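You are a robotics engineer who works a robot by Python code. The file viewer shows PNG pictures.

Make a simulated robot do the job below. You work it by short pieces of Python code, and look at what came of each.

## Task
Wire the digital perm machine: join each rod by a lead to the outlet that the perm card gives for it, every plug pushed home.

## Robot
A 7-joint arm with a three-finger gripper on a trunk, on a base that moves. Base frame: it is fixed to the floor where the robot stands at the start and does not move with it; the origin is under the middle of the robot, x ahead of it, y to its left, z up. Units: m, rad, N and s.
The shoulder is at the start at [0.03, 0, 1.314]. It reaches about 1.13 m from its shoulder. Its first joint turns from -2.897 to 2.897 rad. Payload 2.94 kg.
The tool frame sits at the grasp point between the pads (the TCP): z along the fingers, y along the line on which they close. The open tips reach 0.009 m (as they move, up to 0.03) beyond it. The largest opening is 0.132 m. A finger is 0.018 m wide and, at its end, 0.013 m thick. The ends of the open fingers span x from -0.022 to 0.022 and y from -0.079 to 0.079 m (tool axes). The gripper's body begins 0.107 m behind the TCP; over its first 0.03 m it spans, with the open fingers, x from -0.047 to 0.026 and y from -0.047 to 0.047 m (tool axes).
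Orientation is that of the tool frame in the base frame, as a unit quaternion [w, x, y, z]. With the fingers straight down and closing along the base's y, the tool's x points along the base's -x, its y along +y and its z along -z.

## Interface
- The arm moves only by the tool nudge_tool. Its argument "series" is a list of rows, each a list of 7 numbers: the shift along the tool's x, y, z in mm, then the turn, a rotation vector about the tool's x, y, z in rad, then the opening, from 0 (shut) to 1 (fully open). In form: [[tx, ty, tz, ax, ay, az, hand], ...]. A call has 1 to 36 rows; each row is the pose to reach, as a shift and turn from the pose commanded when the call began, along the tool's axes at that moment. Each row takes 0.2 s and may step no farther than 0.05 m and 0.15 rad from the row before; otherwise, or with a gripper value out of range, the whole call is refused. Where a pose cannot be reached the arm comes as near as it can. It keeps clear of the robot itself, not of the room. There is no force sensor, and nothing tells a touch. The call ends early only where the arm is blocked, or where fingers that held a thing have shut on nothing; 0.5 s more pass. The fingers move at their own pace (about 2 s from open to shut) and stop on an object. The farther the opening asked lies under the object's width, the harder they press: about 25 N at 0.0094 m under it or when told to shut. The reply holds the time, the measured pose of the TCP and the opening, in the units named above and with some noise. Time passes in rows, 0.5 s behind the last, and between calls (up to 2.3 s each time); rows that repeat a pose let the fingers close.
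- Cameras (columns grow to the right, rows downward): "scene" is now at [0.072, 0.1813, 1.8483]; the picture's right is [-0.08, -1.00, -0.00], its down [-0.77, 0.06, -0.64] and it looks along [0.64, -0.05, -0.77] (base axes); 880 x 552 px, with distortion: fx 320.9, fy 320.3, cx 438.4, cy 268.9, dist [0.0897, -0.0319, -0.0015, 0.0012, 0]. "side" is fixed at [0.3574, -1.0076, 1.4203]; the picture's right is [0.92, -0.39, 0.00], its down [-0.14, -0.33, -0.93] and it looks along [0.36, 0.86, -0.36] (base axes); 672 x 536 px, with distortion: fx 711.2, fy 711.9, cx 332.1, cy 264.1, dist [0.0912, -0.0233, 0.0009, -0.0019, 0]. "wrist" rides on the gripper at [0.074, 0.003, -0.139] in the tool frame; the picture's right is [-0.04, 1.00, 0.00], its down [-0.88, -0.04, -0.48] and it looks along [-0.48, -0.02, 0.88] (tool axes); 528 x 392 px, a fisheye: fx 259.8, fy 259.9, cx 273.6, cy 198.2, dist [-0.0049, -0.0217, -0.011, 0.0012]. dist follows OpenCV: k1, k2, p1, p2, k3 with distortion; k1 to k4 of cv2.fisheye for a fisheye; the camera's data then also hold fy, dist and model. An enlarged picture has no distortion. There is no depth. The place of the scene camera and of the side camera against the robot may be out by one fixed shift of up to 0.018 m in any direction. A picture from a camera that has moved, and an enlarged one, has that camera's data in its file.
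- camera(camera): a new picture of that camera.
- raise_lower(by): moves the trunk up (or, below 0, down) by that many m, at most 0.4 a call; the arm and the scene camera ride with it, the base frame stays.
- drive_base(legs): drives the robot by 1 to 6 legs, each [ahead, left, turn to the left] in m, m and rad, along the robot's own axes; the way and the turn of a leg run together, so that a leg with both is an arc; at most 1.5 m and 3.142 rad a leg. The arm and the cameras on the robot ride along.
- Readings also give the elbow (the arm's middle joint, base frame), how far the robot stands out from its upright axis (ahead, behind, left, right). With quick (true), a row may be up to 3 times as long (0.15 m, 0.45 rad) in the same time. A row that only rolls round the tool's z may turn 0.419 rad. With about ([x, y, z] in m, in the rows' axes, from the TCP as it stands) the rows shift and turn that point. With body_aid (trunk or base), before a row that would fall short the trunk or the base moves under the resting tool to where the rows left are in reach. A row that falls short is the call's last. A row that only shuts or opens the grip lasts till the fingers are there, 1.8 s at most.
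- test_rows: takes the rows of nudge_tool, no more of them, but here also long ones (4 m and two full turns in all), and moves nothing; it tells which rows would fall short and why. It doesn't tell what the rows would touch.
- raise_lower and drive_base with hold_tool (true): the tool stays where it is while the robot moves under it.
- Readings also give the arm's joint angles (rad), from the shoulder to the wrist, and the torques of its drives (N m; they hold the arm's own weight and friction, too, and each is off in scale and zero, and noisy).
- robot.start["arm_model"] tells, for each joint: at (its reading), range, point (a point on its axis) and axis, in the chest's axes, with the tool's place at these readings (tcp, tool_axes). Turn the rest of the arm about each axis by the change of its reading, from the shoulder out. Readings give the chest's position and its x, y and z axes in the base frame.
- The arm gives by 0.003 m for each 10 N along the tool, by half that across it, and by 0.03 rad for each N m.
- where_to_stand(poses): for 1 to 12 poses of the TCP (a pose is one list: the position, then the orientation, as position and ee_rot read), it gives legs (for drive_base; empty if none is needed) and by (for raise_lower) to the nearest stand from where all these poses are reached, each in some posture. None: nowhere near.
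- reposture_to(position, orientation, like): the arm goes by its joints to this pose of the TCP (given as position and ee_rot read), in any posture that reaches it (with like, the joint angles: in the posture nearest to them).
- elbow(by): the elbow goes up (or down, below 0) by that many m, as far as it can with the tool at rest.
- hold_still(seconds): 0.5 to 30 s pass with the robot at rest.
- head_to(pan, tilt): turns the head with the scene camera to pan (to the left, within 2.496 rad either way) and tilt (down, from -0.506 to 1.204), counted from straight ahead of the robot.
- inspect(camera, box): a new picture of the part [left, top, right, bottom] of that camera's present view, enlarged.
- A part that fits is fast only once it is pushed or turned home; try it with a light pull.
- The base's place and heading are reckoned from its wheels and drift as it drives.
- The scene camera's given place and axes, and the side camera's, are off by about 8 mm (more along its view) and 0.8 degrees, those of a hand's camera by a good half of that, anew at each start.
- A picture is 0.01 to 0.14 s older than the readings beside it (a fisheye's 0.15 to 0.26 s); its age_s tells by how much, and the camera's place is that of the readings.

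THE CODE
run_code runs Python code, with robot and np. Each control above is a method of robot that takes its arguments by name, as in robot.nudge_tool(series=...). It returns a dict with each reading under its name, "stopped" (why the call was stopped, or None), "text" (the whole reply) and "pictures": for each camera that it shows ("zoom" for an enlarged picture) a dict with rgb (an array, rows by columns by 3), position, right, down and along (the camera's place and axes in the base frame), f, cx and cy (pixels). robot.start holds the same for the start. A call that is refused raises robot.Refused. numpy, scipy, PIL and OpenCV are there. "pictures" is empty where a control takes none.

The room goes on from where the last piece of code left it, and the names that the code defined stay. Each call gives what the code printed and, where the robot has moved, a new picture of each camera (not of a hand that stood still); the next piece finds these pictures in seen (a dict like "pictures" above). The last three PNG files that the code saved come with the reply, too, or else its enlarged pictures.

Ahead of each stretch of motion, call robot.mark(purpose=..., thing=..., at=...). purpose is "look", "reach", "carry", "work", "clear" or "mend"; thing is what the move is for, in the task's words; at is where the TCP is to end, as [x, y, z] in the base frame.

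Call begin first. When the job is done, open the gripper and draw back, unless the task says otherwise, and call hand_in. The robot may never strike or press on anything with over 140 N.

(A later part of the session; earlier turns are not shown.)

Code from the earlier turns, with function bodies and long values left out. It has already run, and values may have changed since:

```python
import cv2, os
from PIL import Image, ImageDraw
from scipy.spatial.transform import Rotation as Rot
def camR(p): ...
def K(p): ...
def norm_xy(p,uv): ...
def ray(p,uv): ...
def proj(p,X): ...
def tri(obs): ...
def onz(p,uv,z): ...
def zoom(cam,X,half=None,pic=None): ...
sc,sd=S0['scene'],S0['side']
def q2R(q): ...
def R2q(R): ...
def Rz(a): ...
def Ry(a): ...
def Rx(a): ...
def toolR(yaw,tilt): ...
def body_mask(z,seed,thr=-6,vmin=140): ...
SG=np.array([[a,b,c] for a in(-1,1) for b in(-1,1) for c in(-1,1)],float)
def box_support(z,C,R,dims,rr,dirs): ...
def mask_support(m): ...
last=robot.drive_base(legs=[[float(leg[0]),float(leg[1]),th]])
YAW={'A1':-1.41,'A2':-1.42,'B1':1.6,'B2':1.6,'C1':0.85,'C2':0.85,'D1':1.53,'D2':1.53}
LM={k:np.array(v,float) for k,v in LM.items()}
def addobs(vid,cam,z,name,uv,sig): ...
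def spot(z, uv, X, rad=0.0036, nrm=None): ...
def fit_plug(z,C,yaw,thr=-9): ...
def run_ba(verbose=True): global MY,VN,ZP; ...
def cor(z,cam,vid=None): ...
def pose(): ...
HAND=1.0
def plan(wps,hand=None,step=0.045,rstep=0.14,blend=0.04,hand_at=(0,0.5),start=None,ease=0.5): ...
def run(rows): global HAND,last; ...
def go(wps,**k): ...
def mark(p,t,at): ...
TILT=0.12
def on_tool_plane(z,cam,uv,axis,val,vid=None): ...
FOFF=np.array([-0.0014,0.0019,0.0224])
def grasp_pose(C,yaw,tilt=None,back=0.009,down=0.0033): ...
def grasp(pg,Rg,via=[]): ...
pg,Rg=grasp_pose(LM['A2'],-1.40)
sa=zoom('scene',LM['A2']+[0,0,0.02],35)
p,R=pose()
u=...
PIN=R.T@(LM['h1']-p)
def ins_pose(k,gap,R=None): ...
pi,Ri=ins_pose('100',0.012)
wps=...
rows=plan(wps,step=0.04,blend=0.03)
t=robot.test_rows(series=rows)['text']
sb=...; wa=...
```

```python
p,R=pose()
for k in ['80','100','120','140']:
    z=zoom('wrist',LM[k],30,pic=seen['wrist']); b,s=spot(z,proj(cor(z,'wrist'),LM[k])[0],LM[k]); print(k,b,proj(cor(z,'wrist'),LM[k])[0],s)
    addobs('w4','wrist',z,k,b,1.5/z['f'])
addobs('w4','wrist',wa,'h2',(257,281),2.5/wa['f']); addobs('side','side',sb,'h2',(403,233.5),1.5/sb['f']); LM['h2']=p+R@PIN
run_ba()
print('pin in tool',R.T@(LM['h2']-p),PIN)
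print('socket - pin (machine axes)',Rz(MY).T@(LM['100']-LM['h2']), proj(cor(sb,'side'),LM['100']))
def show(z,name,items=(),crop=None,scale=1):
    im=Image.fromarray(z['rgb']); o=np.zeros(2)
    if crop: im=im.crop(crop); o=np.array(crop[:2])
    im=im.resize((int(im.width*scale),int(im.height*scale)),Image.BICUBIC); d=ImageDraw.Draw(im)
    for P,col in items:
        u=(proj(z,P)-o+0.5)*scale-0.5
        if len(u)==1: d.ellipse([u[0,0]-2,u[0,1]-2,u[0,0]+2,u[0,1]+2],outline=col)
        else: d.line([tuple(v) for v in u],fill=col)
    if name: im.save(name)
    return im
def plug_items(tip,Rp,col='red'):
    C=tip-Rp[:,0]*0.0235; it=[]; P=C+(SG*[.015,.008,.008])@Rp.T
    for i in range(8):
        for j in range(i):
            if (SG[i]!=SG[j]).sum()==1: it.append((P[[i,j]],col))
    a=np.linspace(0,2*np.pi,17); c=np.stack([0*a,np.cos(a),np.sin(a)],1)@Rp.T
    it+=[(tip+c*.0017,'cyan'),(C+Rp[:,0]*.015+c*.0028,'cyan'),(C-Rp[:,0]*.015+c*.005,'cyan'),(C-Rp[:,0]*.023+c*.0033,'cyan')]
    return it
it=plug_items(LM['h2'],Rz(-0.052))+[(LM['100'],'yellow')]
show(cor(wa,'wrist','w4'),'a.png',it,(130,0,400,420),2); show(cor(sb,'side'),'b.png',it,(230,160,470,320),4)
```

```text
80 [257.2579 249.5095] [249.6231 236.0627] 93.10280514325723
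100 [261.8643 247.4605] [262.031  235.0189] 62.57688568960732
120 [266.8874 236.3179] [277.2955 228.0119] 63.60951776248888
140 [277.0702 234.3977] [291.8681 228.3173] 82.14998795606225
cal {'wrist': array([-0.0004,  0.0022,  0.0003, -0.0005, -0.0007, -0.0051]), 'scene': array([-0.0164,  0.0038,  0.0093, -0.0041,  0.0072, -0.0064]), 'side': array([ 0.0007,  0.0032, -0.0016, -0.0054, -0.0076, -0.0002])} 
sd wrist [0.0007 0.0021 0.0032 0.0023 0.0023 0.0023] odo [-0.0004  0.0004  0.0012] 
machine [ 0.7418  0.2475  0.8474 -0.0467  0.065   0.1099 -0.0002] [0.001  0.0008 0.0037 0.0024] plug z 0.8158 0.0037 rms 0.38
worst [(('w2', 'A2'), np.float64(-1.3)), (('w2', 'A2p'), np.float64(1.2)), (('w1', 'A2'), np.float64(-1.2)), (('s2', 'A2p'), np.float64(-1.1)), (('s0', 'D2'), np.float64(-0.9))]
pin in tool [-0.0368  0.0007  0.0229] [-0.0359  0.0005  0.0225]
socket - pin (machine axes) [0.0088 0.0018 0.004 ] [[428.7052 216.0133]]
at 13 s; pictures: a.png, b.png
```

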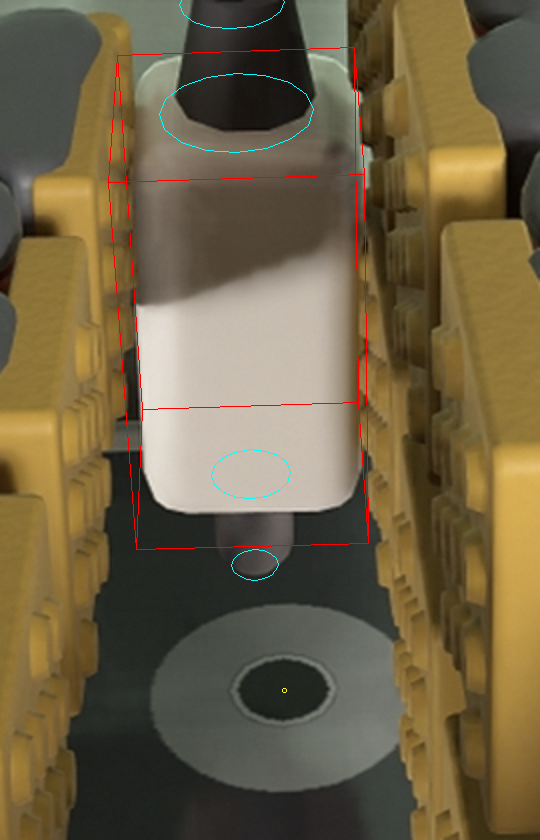

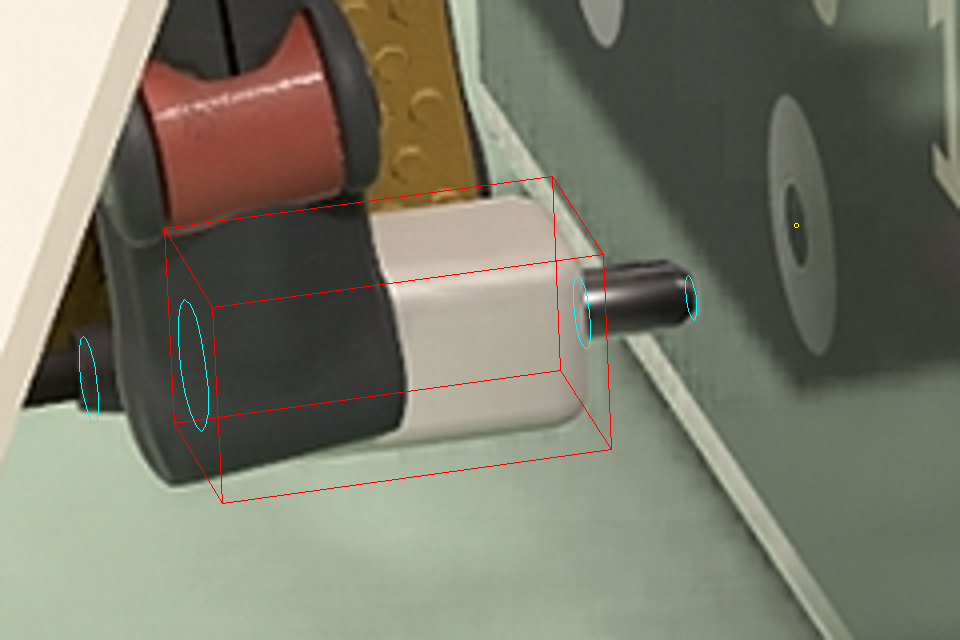

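```python
def rel_rows(steps,rot=(0,0,0),hand=None):
    # steps: pin displacements in machine axes (mm); rot: rotation about the pin (machine axes), done by the first row
    p,R=pose(); M=Rz(MY); dR=Rot.from_rotvec(R.T@M@np.array(rot,float)); rows=[]
    for s in steps:
        t=R.T@M@np.array(s[:3],float)+(PIN-dR.apply(PIN))*1000
        rows.append([float(v) for v in list(t)+list(dR.as_rotvec())+[s[3] if len(s)>3 else HAND]])
    return rows
mark('work','plug into the 100° outlet',ins_pose('100',-0.0085)[0])
run(rel_rows([(4,1.6,3.2),(6.8,1.8,3.6)],rot=(0,-0.02,0.02)))
wa=zoom('wrist',LM['100']-[0.018,0,0],44)
sb=zoom('side',LM['100']-[0.02,0,0],50)
p,R=pose()
it=[(p+R@PIN,'cyan'),(LM['100'],'yellow')]
show(cor(wa,'wrist'),'a.png',it,None,1.5); show(cor(sb,'side'),'b.png',it,(230,150,470,310),4)
```

```text
2 rows; t 14.5 pos [0.7021, 0.2817, 0.8655] ypr [-0.0275 -0.1383 -0.0081] w 0.0153 stopped None 
  q [-0.363, 0.864, 0.497, 1.225, -0.229, 0.463, 0.97] tau [1.11, -50.29, -32.59, -6.87, -0.04, -0.37, -0.26]
at 15 s; pictures: scene, wrist, side, a.png, b.png
```

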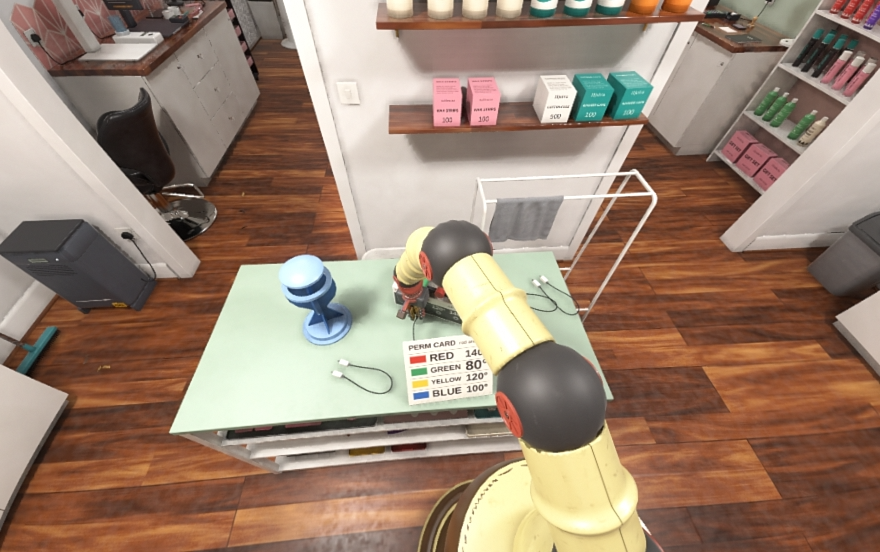

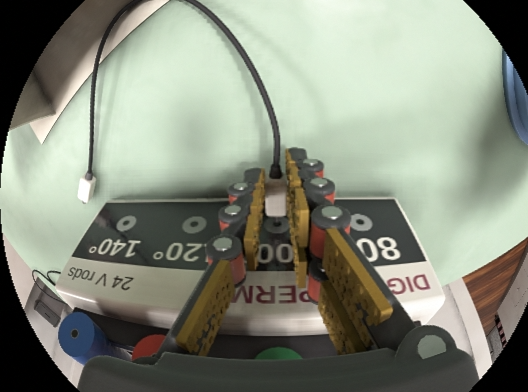

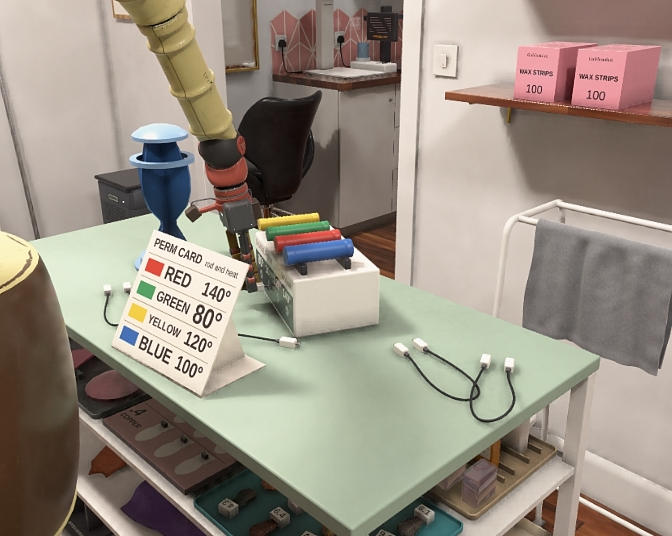

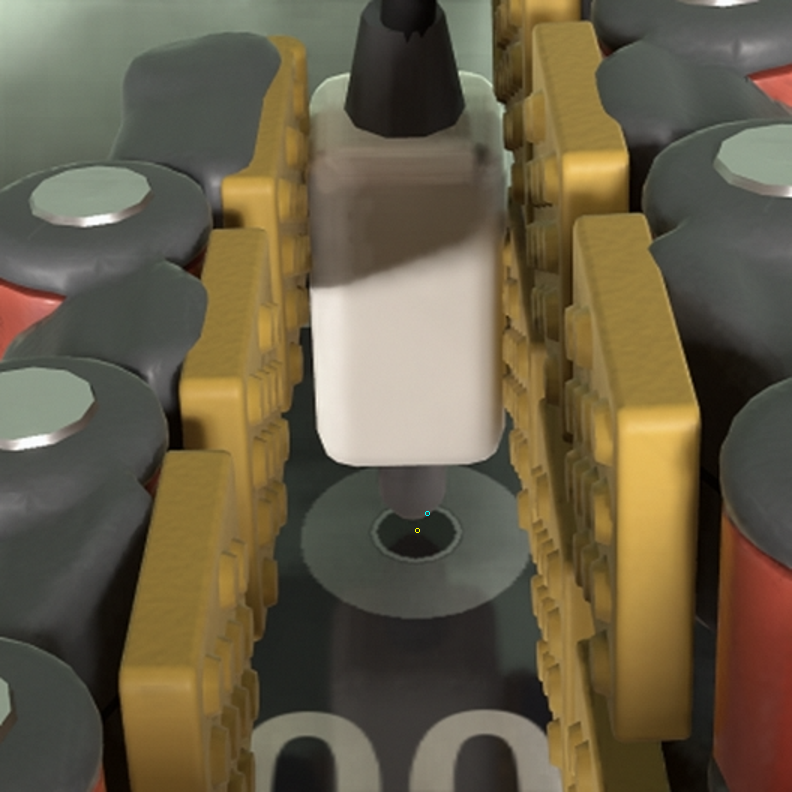

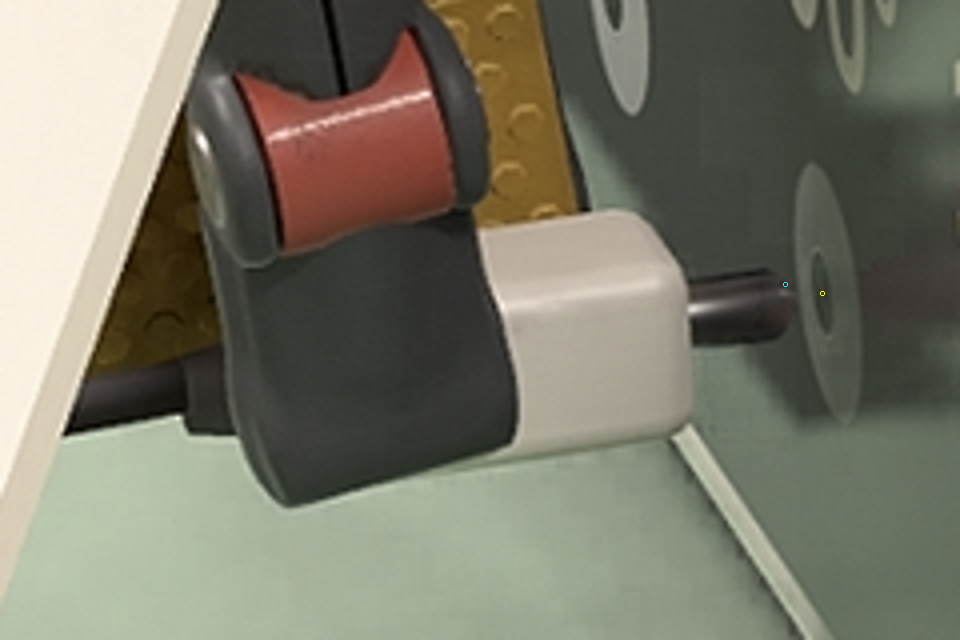

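```python
def look_ins(k,name=''):
    global wa,sb
    wa=zoom('wrist',LM[k]-[0.018,0,0],44); sb=zoom('side',LM[k]-[0.02,0,-0.008],50)
    u=proj(cor(sb,'side'),LM[k])[0].round().astype(int); crop=(u[0]-200,u[1]-80,u[0]+50,u[1]+80)
    it=[(LM[k],'yellow')]
    show(cor(wa,'wrist'),'a%s.png'%name,it,None,1.5); show(cor(sb,'side'),'b%s.png'%name,it,crop,4)
    global CROP; CROP=crop
run(rel_rows([(4,.2,.25),(8,.2,.25),(11.5,.2,.25),(13.5,.2,.25)]))
look_ins('100')
```

```text
4 rows; t 15.8 pos [0.7118, 0.2795, 0.8648] ypr [-0.0236 -0.1302 -0.0065] w 0.0153 stopped None 
  q [-0.346, 0.887, 0.478, 1.201, -0.195, 0.485, 0.92] tau [5.23, -54.41, -36.16, -9.16, -1.22, -1.47, 0.0]
at 16 s; pictures: scene, wrist, side, a.png, b.png
```

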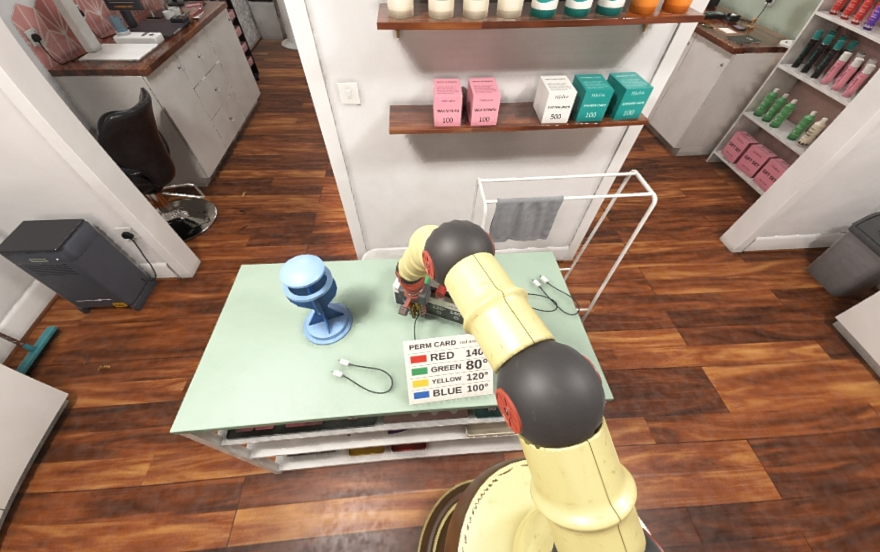

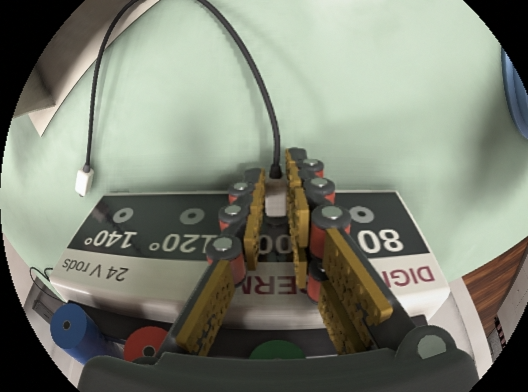

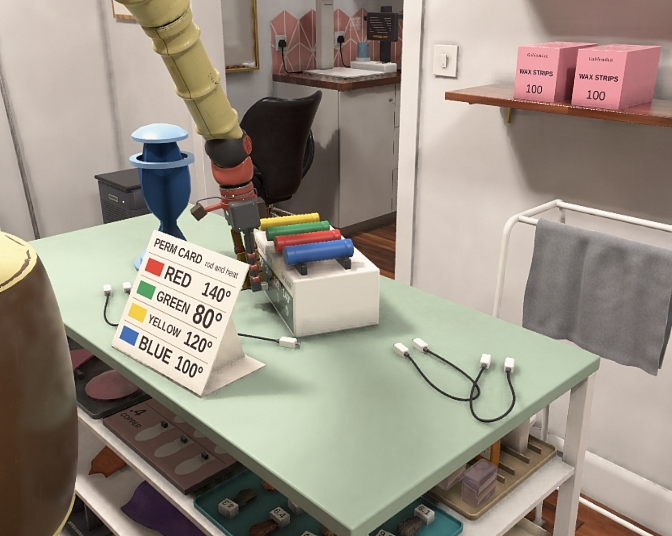

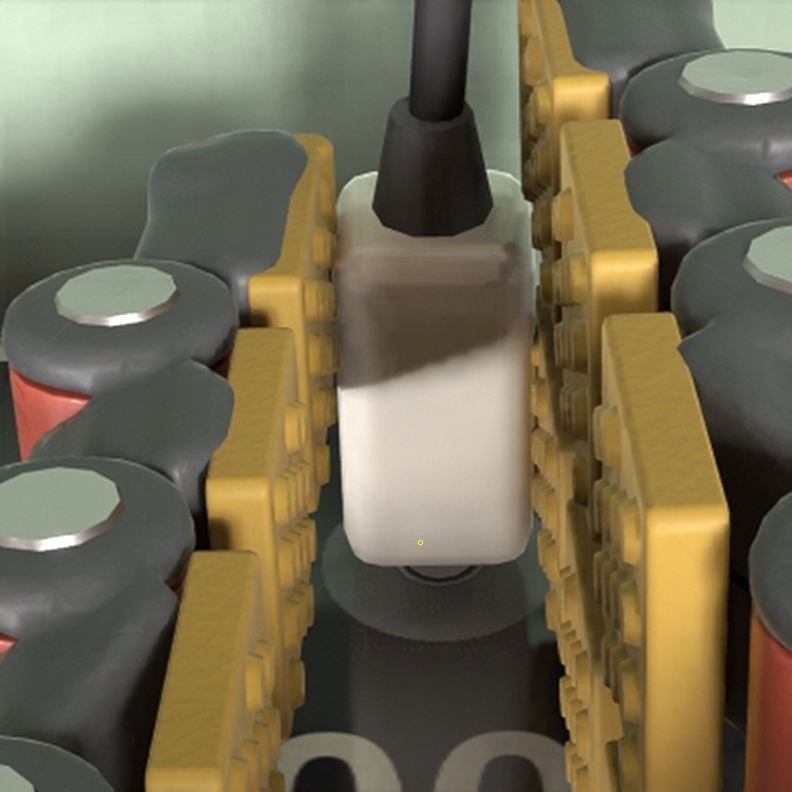

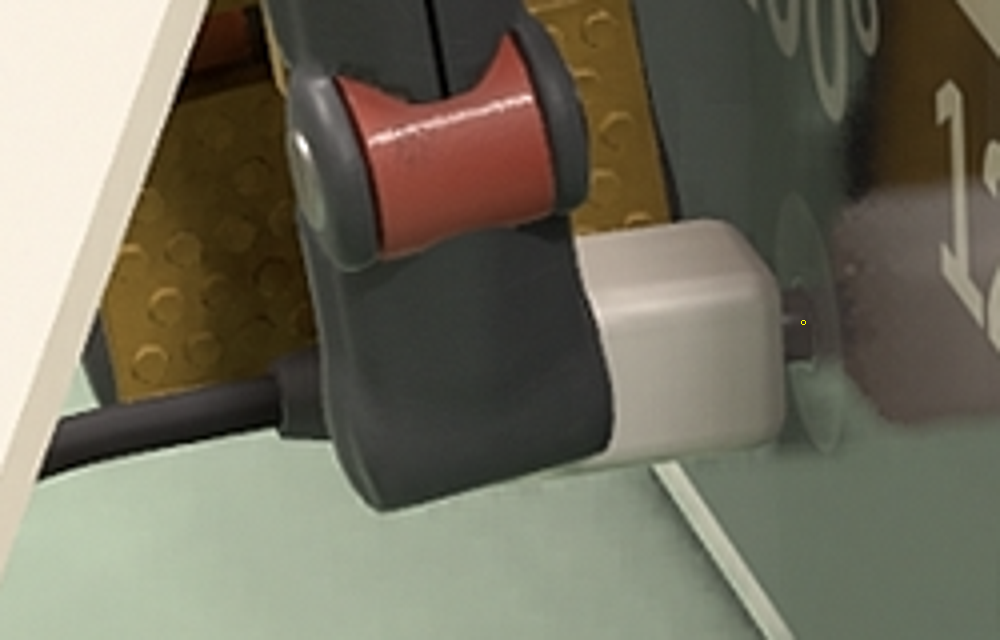

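```python
AM=robot.start['arm_model']
def fk(q):
    P=np.array(AM['point']);A=np.array(AM['axis']);T=np.array(AM['tcp'])
    P=P.copy();A=A.copy()
    for i in range(7):
        r=Rot.from_rotvec(A[i]*(q[i]-AM['at'][i]))
        P[i+1:]=P[i]+r.apply(P[i+1:]-P[i]) if i<6 else P[i+1:]
        A[i+1:]=r.apply(A[i+1:]) if i<6 else A[i+1:]
        T=P[i]+r.apply(T-P[i])
    return P,A,T
def force(tau0):
    P,A,T=fk(last['joint angles']); Rc=np.array(last['chest axes']).T; p,R=pose()
    X=T+Rc.T@R@np.array([-0.025,0,0.0225]); J=np.cross(A,X-P)@Rc.T@Rz(MY)
    w=1/np.array([.5,1,.7,.3,.12,.12,.1])
    return np.linalg.lstsq(J*w[:,None],(np.array(last['joint torques'])-tau0)*w,rcond=None)[0].round(1)
TAU0=np.array([0.8,-50.4,-32.5,-6.9,-0.1,-0.36,-0.2]); print(force(TAU0),last['chest axes'],last['robot x, y, heading'])
run(rel_rows([(2.5,0,0.2),(5,0,0.3)])); print(force(TAU0),last['chest axes'],last['robot x, y, heading'])
look_ins('100')
```

```text
[ 8.1 -1.8  0.6] [[0.9279, 0.3728, -0.0051], [-0.3729, 0.9279, -0.004], [0.0032, 0.0056, 1.0]] [0.1544, -0.1719, 0.38]
2 rows; t 16.3 pos [0.7137, 0.282, 0.8658] ypr [-0.0197 -0.1281 -0.0047] w 0.0153 stopped None 
  q [-0.342, 0.892, 0.475, 1.194, -0.187, 0.492, 0.909] tau [7.42, -55.98, -38.63, -10.51, -1.79, -2.46, -0.08]
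[13.2 -1.6 -0.7] [[0.9279, 0.3728, -0.0047], [-0.3728, 0.9279, -0.0042], [0.0028, 0.0056, 1.0]] [0.1545, -0.1719, 0.38]
at 16 s; pictures: scene, wrist, side, a.png, b.png
```

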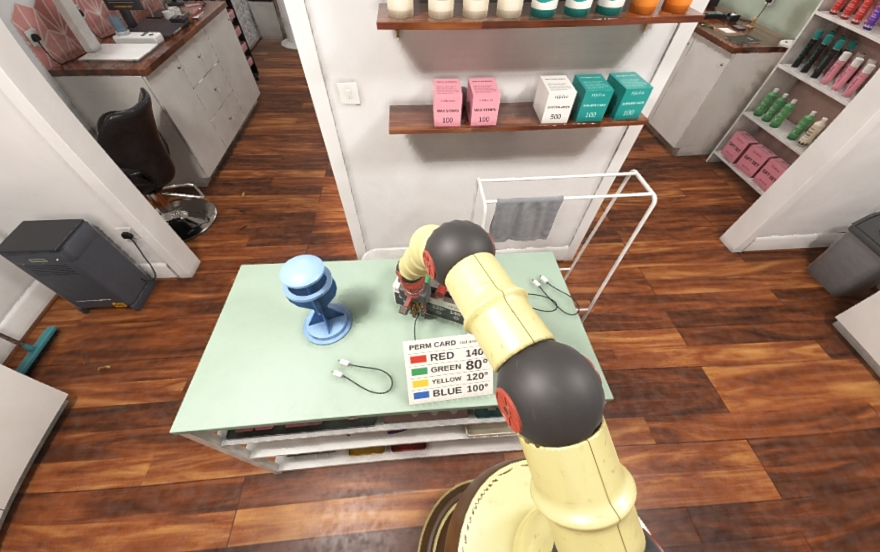

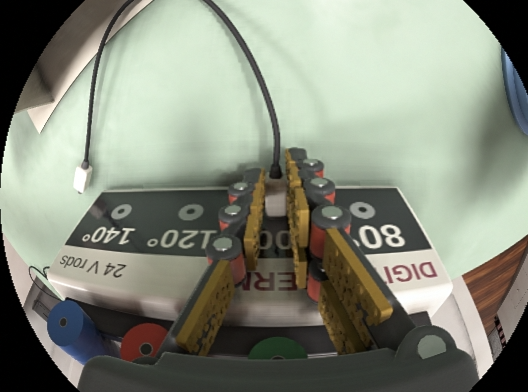

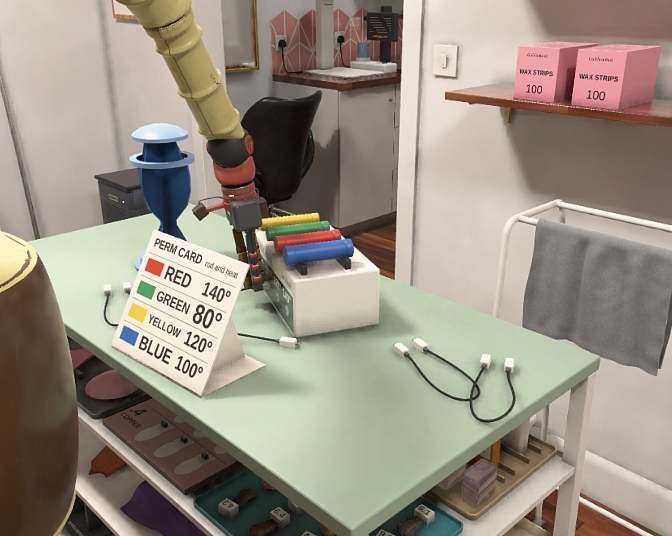

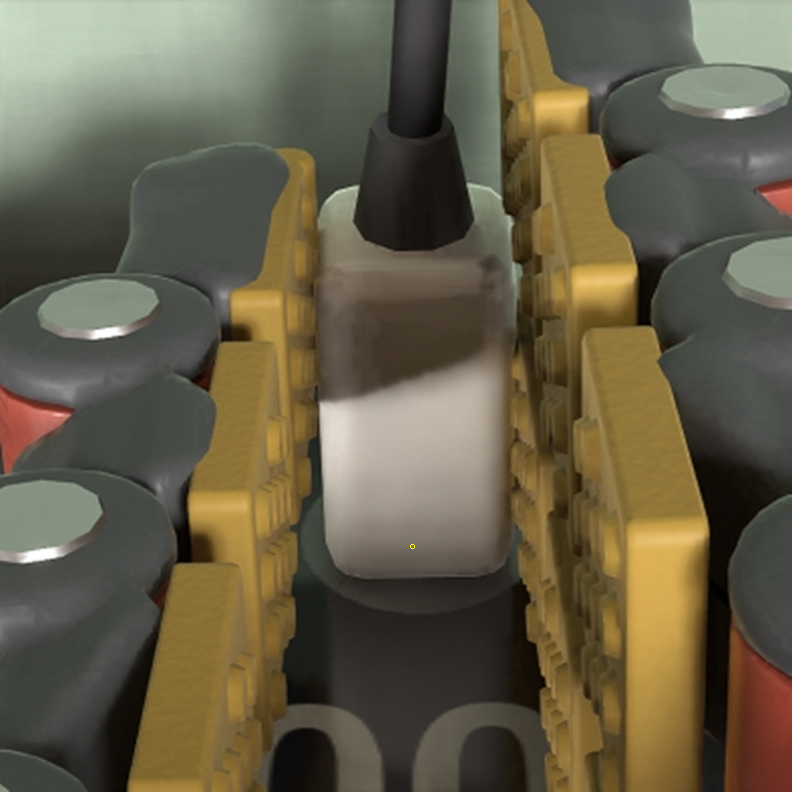

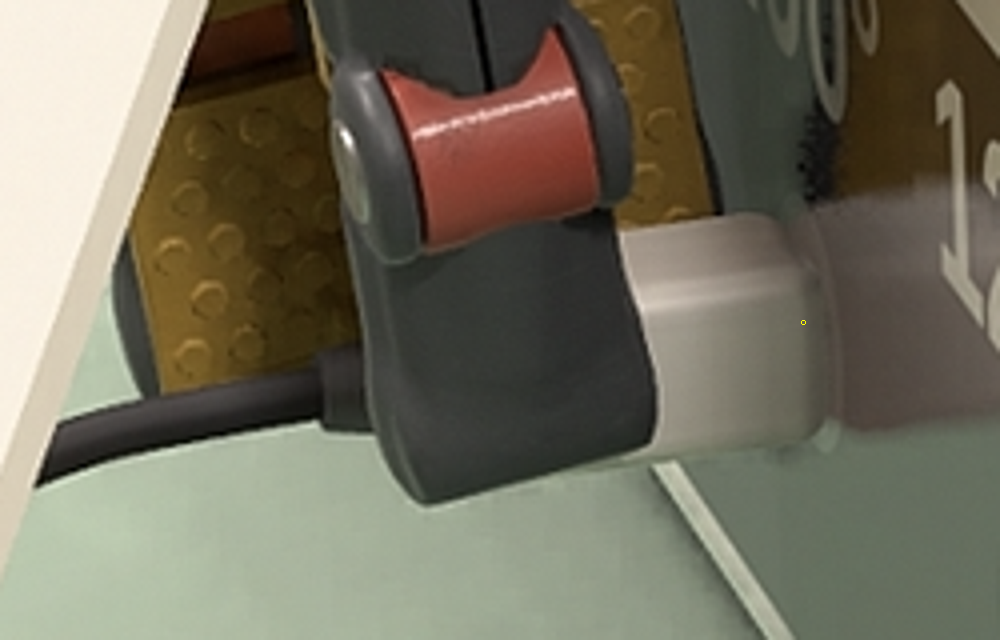

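```python
run(rel_rows([(-4,0,0),(-7.5,0,0)])); print(force(TAU0))
look_ins('100')
```

```text
2 rows; t 16.9 pos [0.7135, 0.2821, 0.8656] ypr [-0.0238 -0.1321 -0.0044] w 0.0153 stopped None 
  q [-0.347, 0.885, 0.482, 1.203, -0.202, 0.482, 0.93] tau [2.34, -52.98, -33.11, -7.02, -0.47, 0.11, -0.19]
[ 0.4 -2.9  4. ]
at 17 s; pictures: scene, wrist, side, a.png, b.png
```

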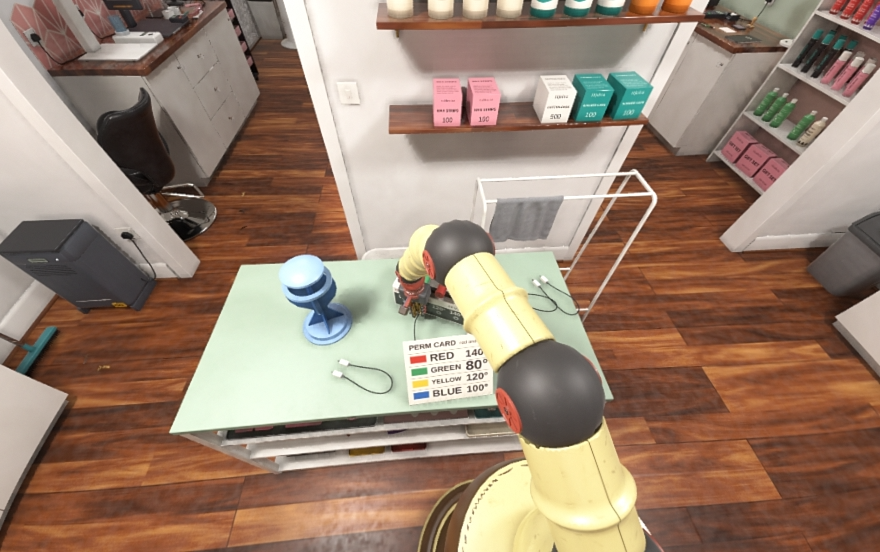

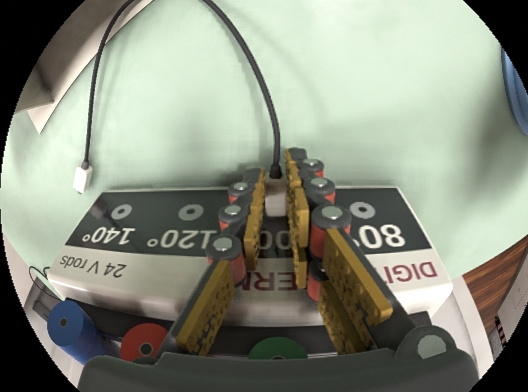

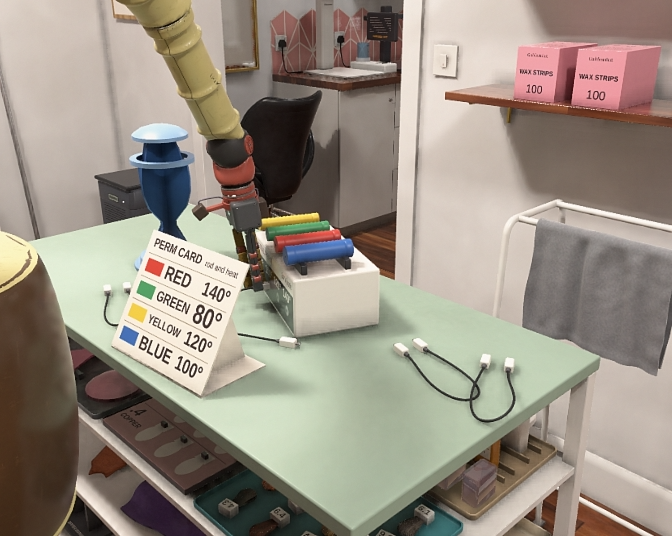

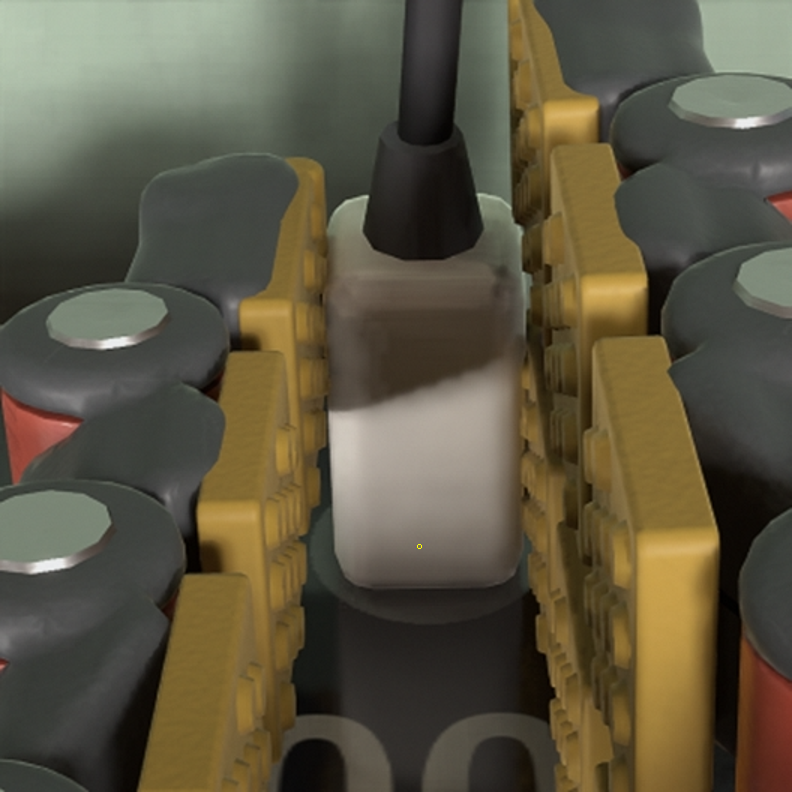

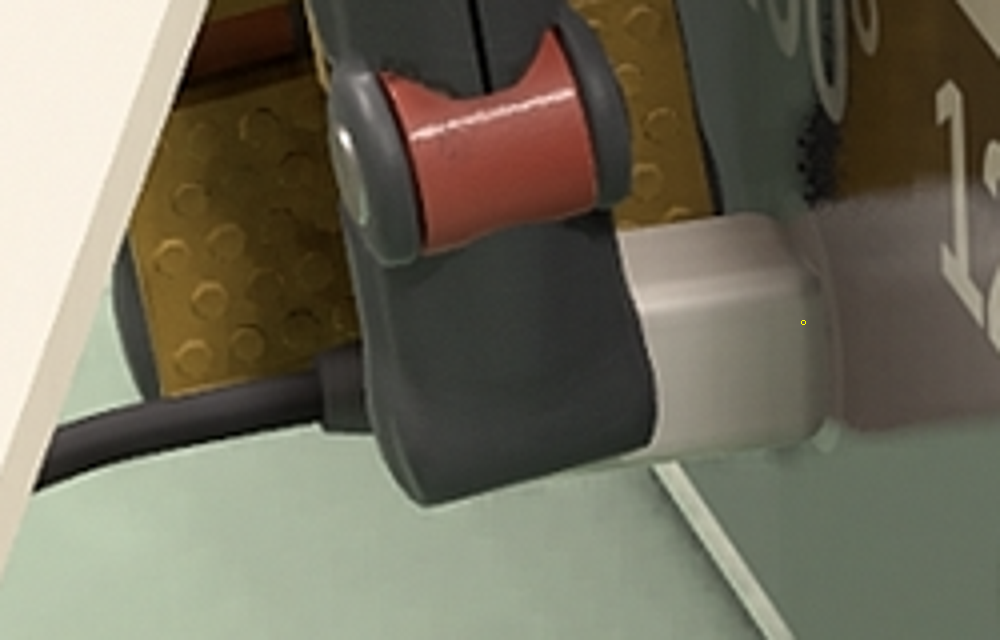

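```python
def shift_between(za,zb,k):
    # how far the plug body moved along the socket axis between two side views, mm
    u=proj(cor(za,'side'),LM[k]-[0.008,0,0])[0].round().astype(int)
    a=za['rgb'][u[1]-22:u[1]+22,u[0]-22:u[0]+14]; b=zb['rgb'][u[1]-32:u[1]+32,u[0]-62:u[0]+34]
    m=cv2.matchTemplate(b,a,cv2.TM_CCOEFF_NORMED); j,i=np.unravel_index(m.argmax(),m.shape)
    return round((i-40)/3.1,2),j-10,round(float(m.max()),2)
s_before=sb
run(rel_rows([(-2,0,0)])); print(force(TAU0))
sb=zoom('side',LM['100']-[0.02,0,-0.008],50); sh=shift_between(s_before,sb,'100'); print(sh)
OPEN=0.028/0.132
def leave(wps,**k):
    global HAND
    p,R=pose(); HAND=OPEN
    p_cmd=p+Rz(MY)@[-0.0035,0,0]
    rows=[[0.]*6+[OPEN]]+plan([(p_cmd+[-0.004,0,0.05],R)]+wps,start=(p_cmd,R),blend=0.025,**k)
    t=robot.test_rows(series=rows)['text']
    if 'every row' not in t: print(t); HAND=0.0; return None
    return rows
def clear_and_reach(rows,thing,at):
    # one flowing path: letting go and lifting off run straight on into the reach
    p,R=pose()
    mark('clear','seated plug',p); run(rows[:1])
    mark('reach',thing,at); run(rows[1:])
if abs(sh[0])<0.7:
    YAW.update(D1=1.535,D2=1.55)
    pg,Rg=grasp_pose(LM['D2'],YAW['D2'])
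    rows=leave([((0.68,0.31,0.95),toolR(0.15,TILT)),((0.52,0.41,0.94),toolR(1.4,TILT)),(pg+[0,0,0.035],Rg)])
    clear_and_reach(rows,'plug of the lead for the green rod',pg)
    z=zoom('wrist',LM['D2']); c,y,u,e=fit_plug(cor(z,'wrist'),LM['D2'],YAW['D2'],-6); print(c,onz(cor(z,'wrist'),u,ZP),LM['D2'],y,e)
    sb=zoom('side',LM['100']-[0.02,0,-0.008],50)
    sa=zoom('scene',[0.68,0.2,0.85],60)
```

```text
1 rows; t 17.2 pos [0.7134, 0.2821, 0.8655] ypr [-0.0259 -0.1381 -0.0022] w 0.0153 stopped None 
  q [-0.349, 0.88, 0.483, 1.206, -0.209, 0.476, 0.939] tau [0.35, -52.38, -31.79, -6.02, 0.2, 0.98, -0.33]
[-4.9 -2.9  6.7]
(np.float64(0.0), np.int64(1), 1.0)
1 rows; t 18.3 pos [0.7112, 0.2808, 0.8656] ypr [-0.0255 -0.1362 -0.0083] w 0.028 stopped None 
  q [-0.351, 0.878, 0.485, 1.208, -0.216, 0.476, 0.946] tau [0.38, -51.77, -32.17, -6.81, -0.19, -0.55, -0.15]
15 rows; t 21.9 pos [0.4844, 0.4444, 0.8689] ypr [ 1.5483 -0.1146 -0.003 ] w 0.028 stopped None 
  q [-0.705, 0.838, 0.504, 1.258, 0.117, 0.433, -0.565] tau [1.13, -49.94, -32.18, -6.84, 0.1, -0.43, -0.18]
[0.4821 0.4659 0.8021] [0.4818 0.4584 0.8158] [0.4831 0.4583 0.8158] 1.5343946227228702 1.137214795444094
at 22 s; pictures: scene, wrist, side, 124_zoom.png, 126_zoom.png, 128_zoom.png
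```

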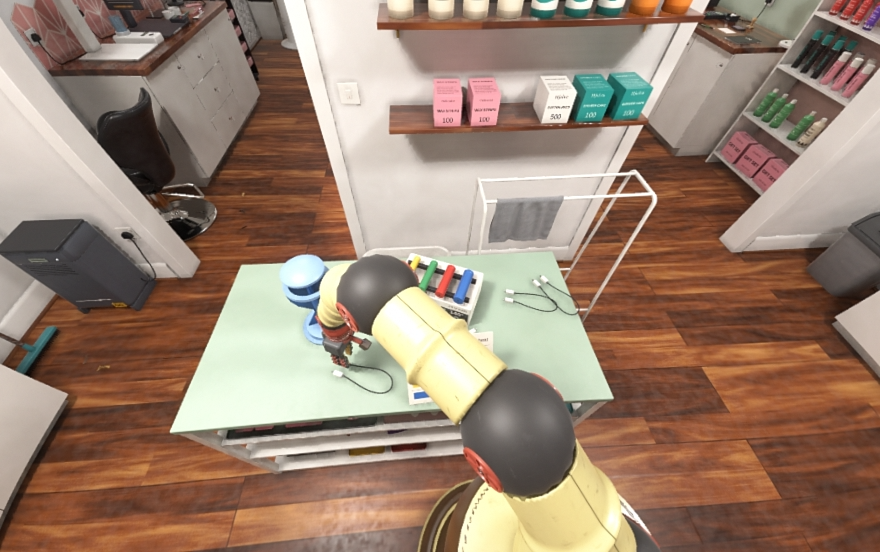

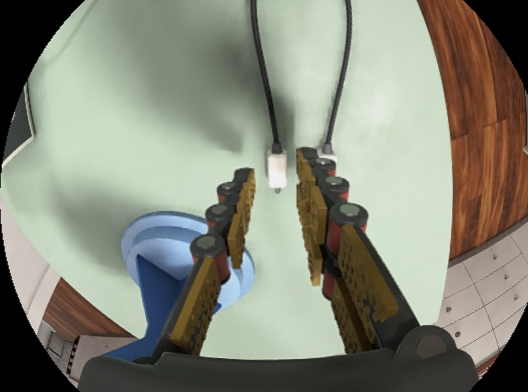

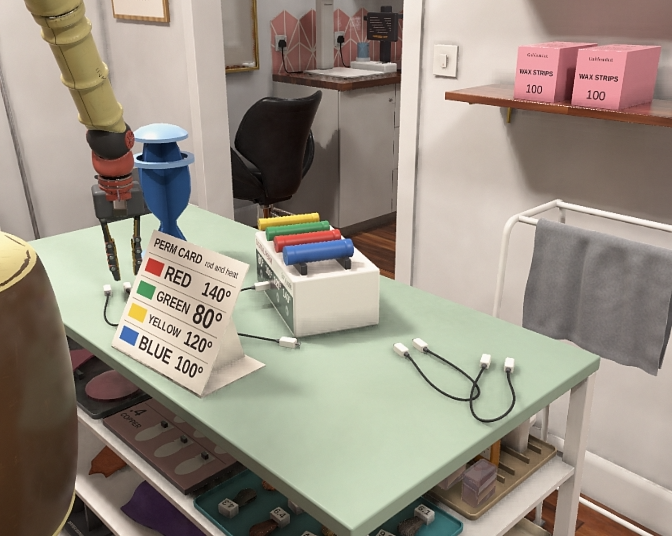

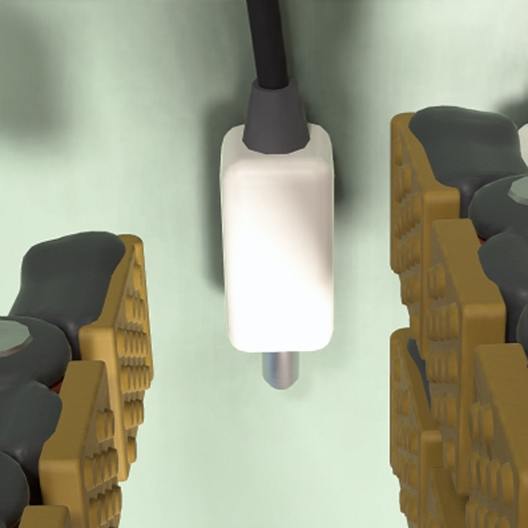

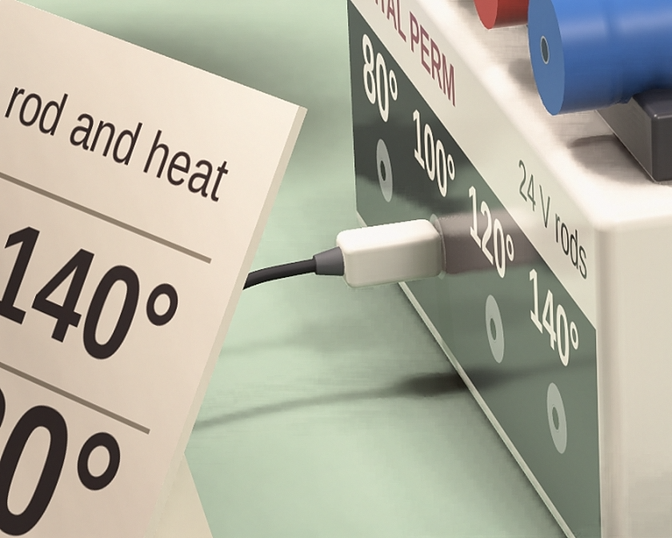

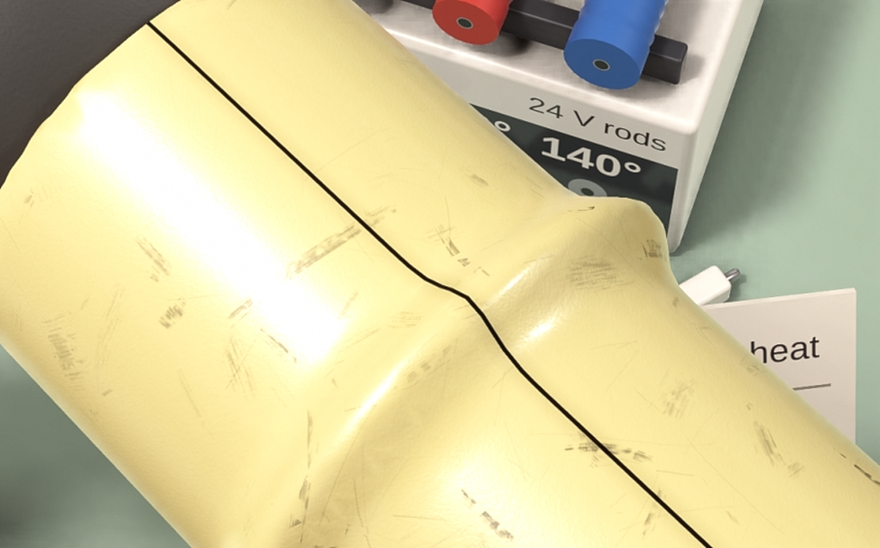

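```python
CT_p=np.array([0.0744,0.0034,-0.139]); CT_R=Rot.from_matrix(np.array([[-0.0438,-0.8785,-0.4758],[0.9991,-0.0386,-0.0205],[-0.0005,-0.4763,0.8793]])).as_matrix()
def wfix(z):
    # wrist picture placed by the tool pose that the next rows start from
    p,R=pose(); o=dict(z); o['position']=p+R@CT_p; o['right'],o['down'],o['along']=(R@CT_R).T; return cor(o,'wrist')
def settle_pose(z):
    # average the two noisy readings of the same resting pose
    p,R=pose(); R2=Rot.from_matrix(camR(z)).as_matrix()@CT_R.T; p2=z['position']-R2@CT_p
    last['position']=list((p+p2)/2); last['ee_rot']=R2q(Rot.from_matrix([R,R2]).mean().as_matrix()); return p2-p
print(settle_pose(seen['wrist']))
c,y,u,e=fit_plug(wfix(z),LM['D2'],YAW['D2'],-6); C=onz(wfix(z),u,ZP); print(C,y)
pg,Rg=grasp_pose(C,(y+1.55)/2,back=0.010)
mark('reach','plug of the lead for the green rod',pg); grasp(pg,Rg)
wg=zoom('wrist',C)
if 0.014<last['gripper_width']<0.0165:
    PIN=np.array([-0.036,0.0007,0.0229]); p,R=pose()
    pi,Ri=ins_pose('80',0.009,toolR(MY+0.015,TILT+0.015))
    rows=plan([(p+[0.012,-0.003,0.045],toolR(1.45,TILT)),((0.60,0.40,0.89),toolR(0.5,TILT)),(pi+[-0.03,0.002,0.004],Ri),(pi,Ri)],step=0.035,blend=0.025)
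    mark('carry','lead to the 80° outlet',pi); run(rows); print(pi)
    look_ins('80')
```

```text
[-0.0008 -0.0003  0.0007]
[0.4821 0.4584 0.8158] 1.533006892153448
4 rows; t 23.8 pos [0.4844, 0.4444, 0.835] ypr [ 1.5395 -0.1188  0.0019] w 0.0151 stopped None 
  q [-0.703, 0.906, 0.511, 1.21, 0.138, 0.407, -0.578] tau [1.11, -50.55, -31.79, -6.69, 0.06, -0.35, -0.22]
14 rows; t 27.0 pos [0.7004, 0.3447, 0.8651] ypr [-0.0285 -0.136   0.0059] w 0.0151 stopped None 
  q [-0.426, 0.951, 0.449, 1.094, -0.185, 0.55, 0.988] tau [0.43, -54.35, -33.41, -7.52, -0.15, -0.52, -0.2]
[0.6986 0.3458 0.8653]
at 27 s; pictures: scene, wrist, side, a.png, b.png
```

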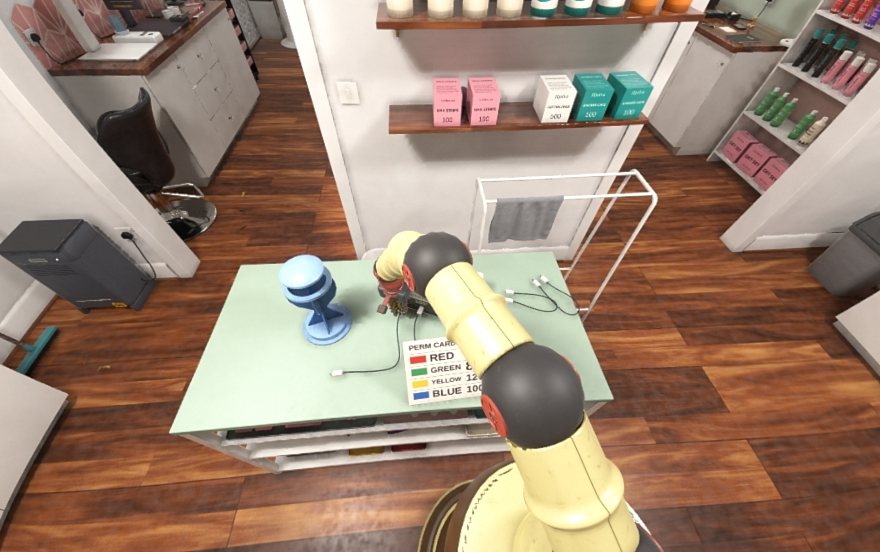

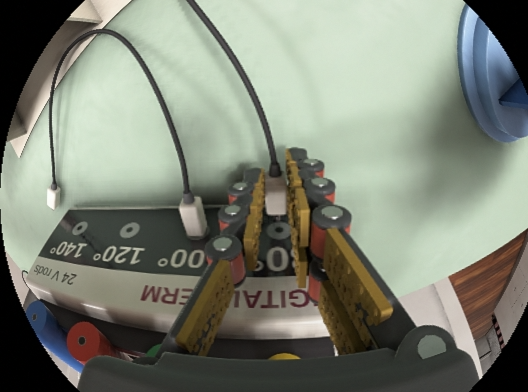

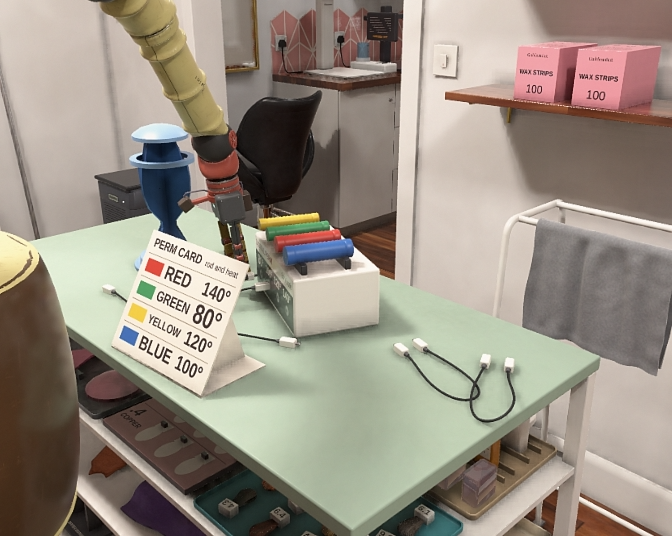

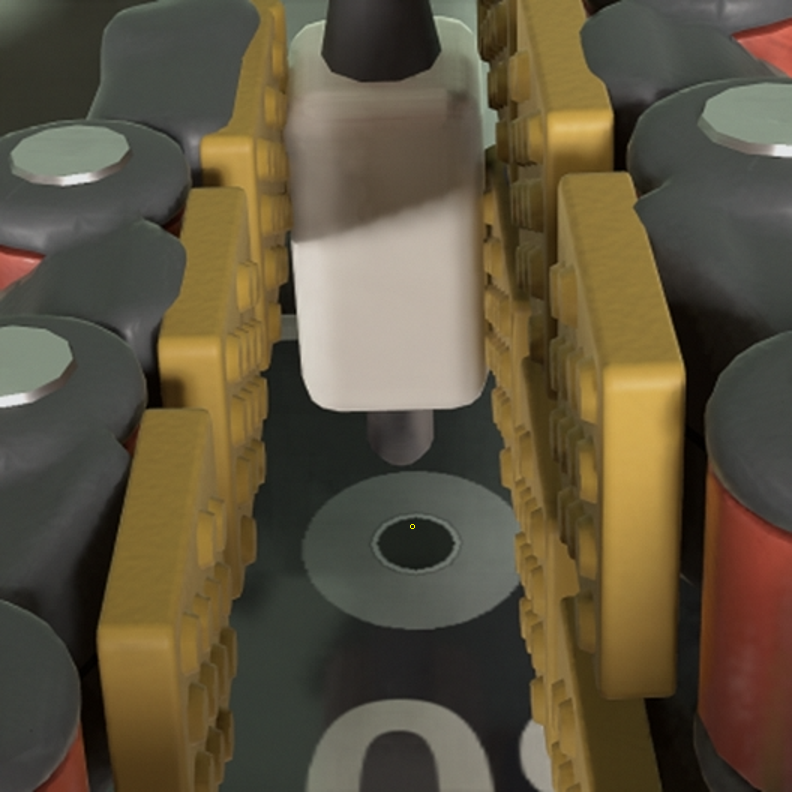

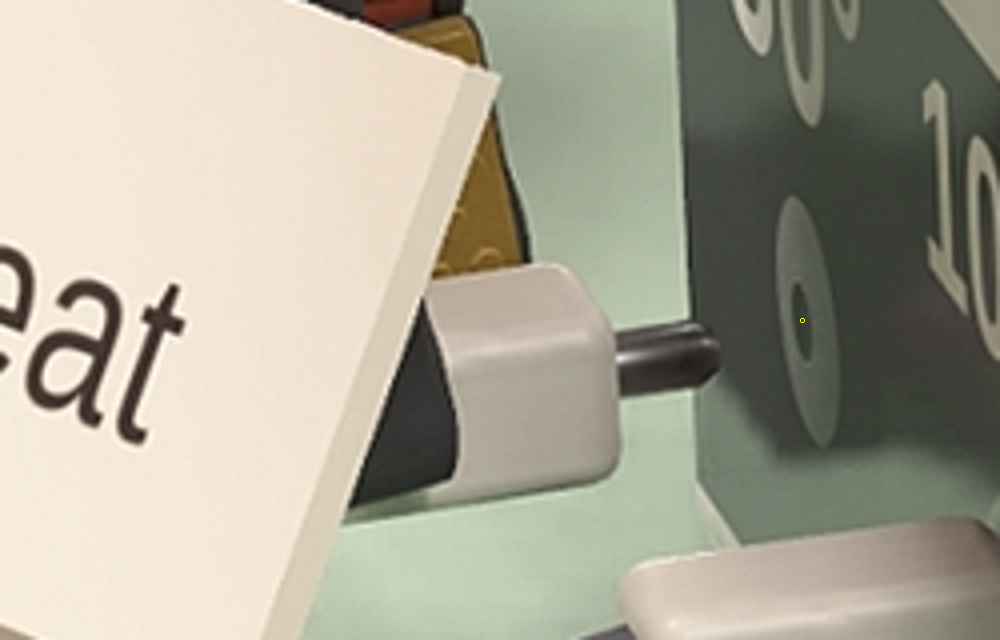

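```python
def align(k,pinW,sockW,pinS,sockS,bootW):
    global PIN
    w=wfix(wa); s=cor(sb,'side'); fw=lambda u:(np.array(u)+.5)/1.5-.5; fs=lambda u:(np.array(u)+.5)/4-.5+CROP[:2]
    P,e1=tri([(w,fw(pinW)),(s,fs(pinS))]); S,e2=tri([(w,fw(sockW)),(s,fs(sockS))])
    B=onz(w,fw(bootW),P[2]); P2=onz(w,fw(pinW),P[2]); yaw=np.arctan2(*(P2-B)[[1,0]])
    p,R=pose(); d=Rz(MY).T@(S-P)*1000
    print('delta',d,'miss',np.round([e1[0]*1e3,e2[0]*1e3],2),'yaw err',round(MY-yaw,3),'len',np.linalg.norm(P2-B).round(4),'pin in tool',R.T@(P-p))
    return d,MY-yaw
def push(k,d,rot,thing,over=15.8):
    global TAU0
    TAU0=np.array(last['joint torques'])
    mark('work',thing,ins_pose(k,-0.0095)[0]); g,y,z=d
    run(rel_rows([(max(0,g-4.5),y,z),(g-1.5,y,z),(g+2,y,z),(g+6,y,z),(g+10,y,z),(g+13.5,y,z),(g+over,y,z)],rot=rot)); print('force',force(TAU0))
    look_ins(k)
settle_pose(seen['wrist'])
d,dy=align('80',(401,455),(416,544),(717,352),(804,321),(381,55))
assert abs(d[1])<3 and abs(d[2])<3
push('80',d,(-0.004,0,dy),'plug into the 80° outlet')
```

```text
delta [7.8667 1.0856 1.7096] miss [0.07 0.63] yaw err -0.027 len 0.0399 pin in tool [-0.0358  0.0013  0.0247]
7 rows; t 28.6 pos [0.7174, 0.3471, 0.8662] ypr [-0.0577 -0.1263 -0.0064] w 0.0151 stopped None 
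  q [-0.408, 1.004, 0.412, 1.033, -0.168, 0.616, 0.984] tau [6.7, -56.9, -39.48, -11.44, -2.0, -3.57, -0.04]
force [15.2  2.4 -5.6]
at 29 s; pictures: scene, wrist, side, a.png, b.png
```

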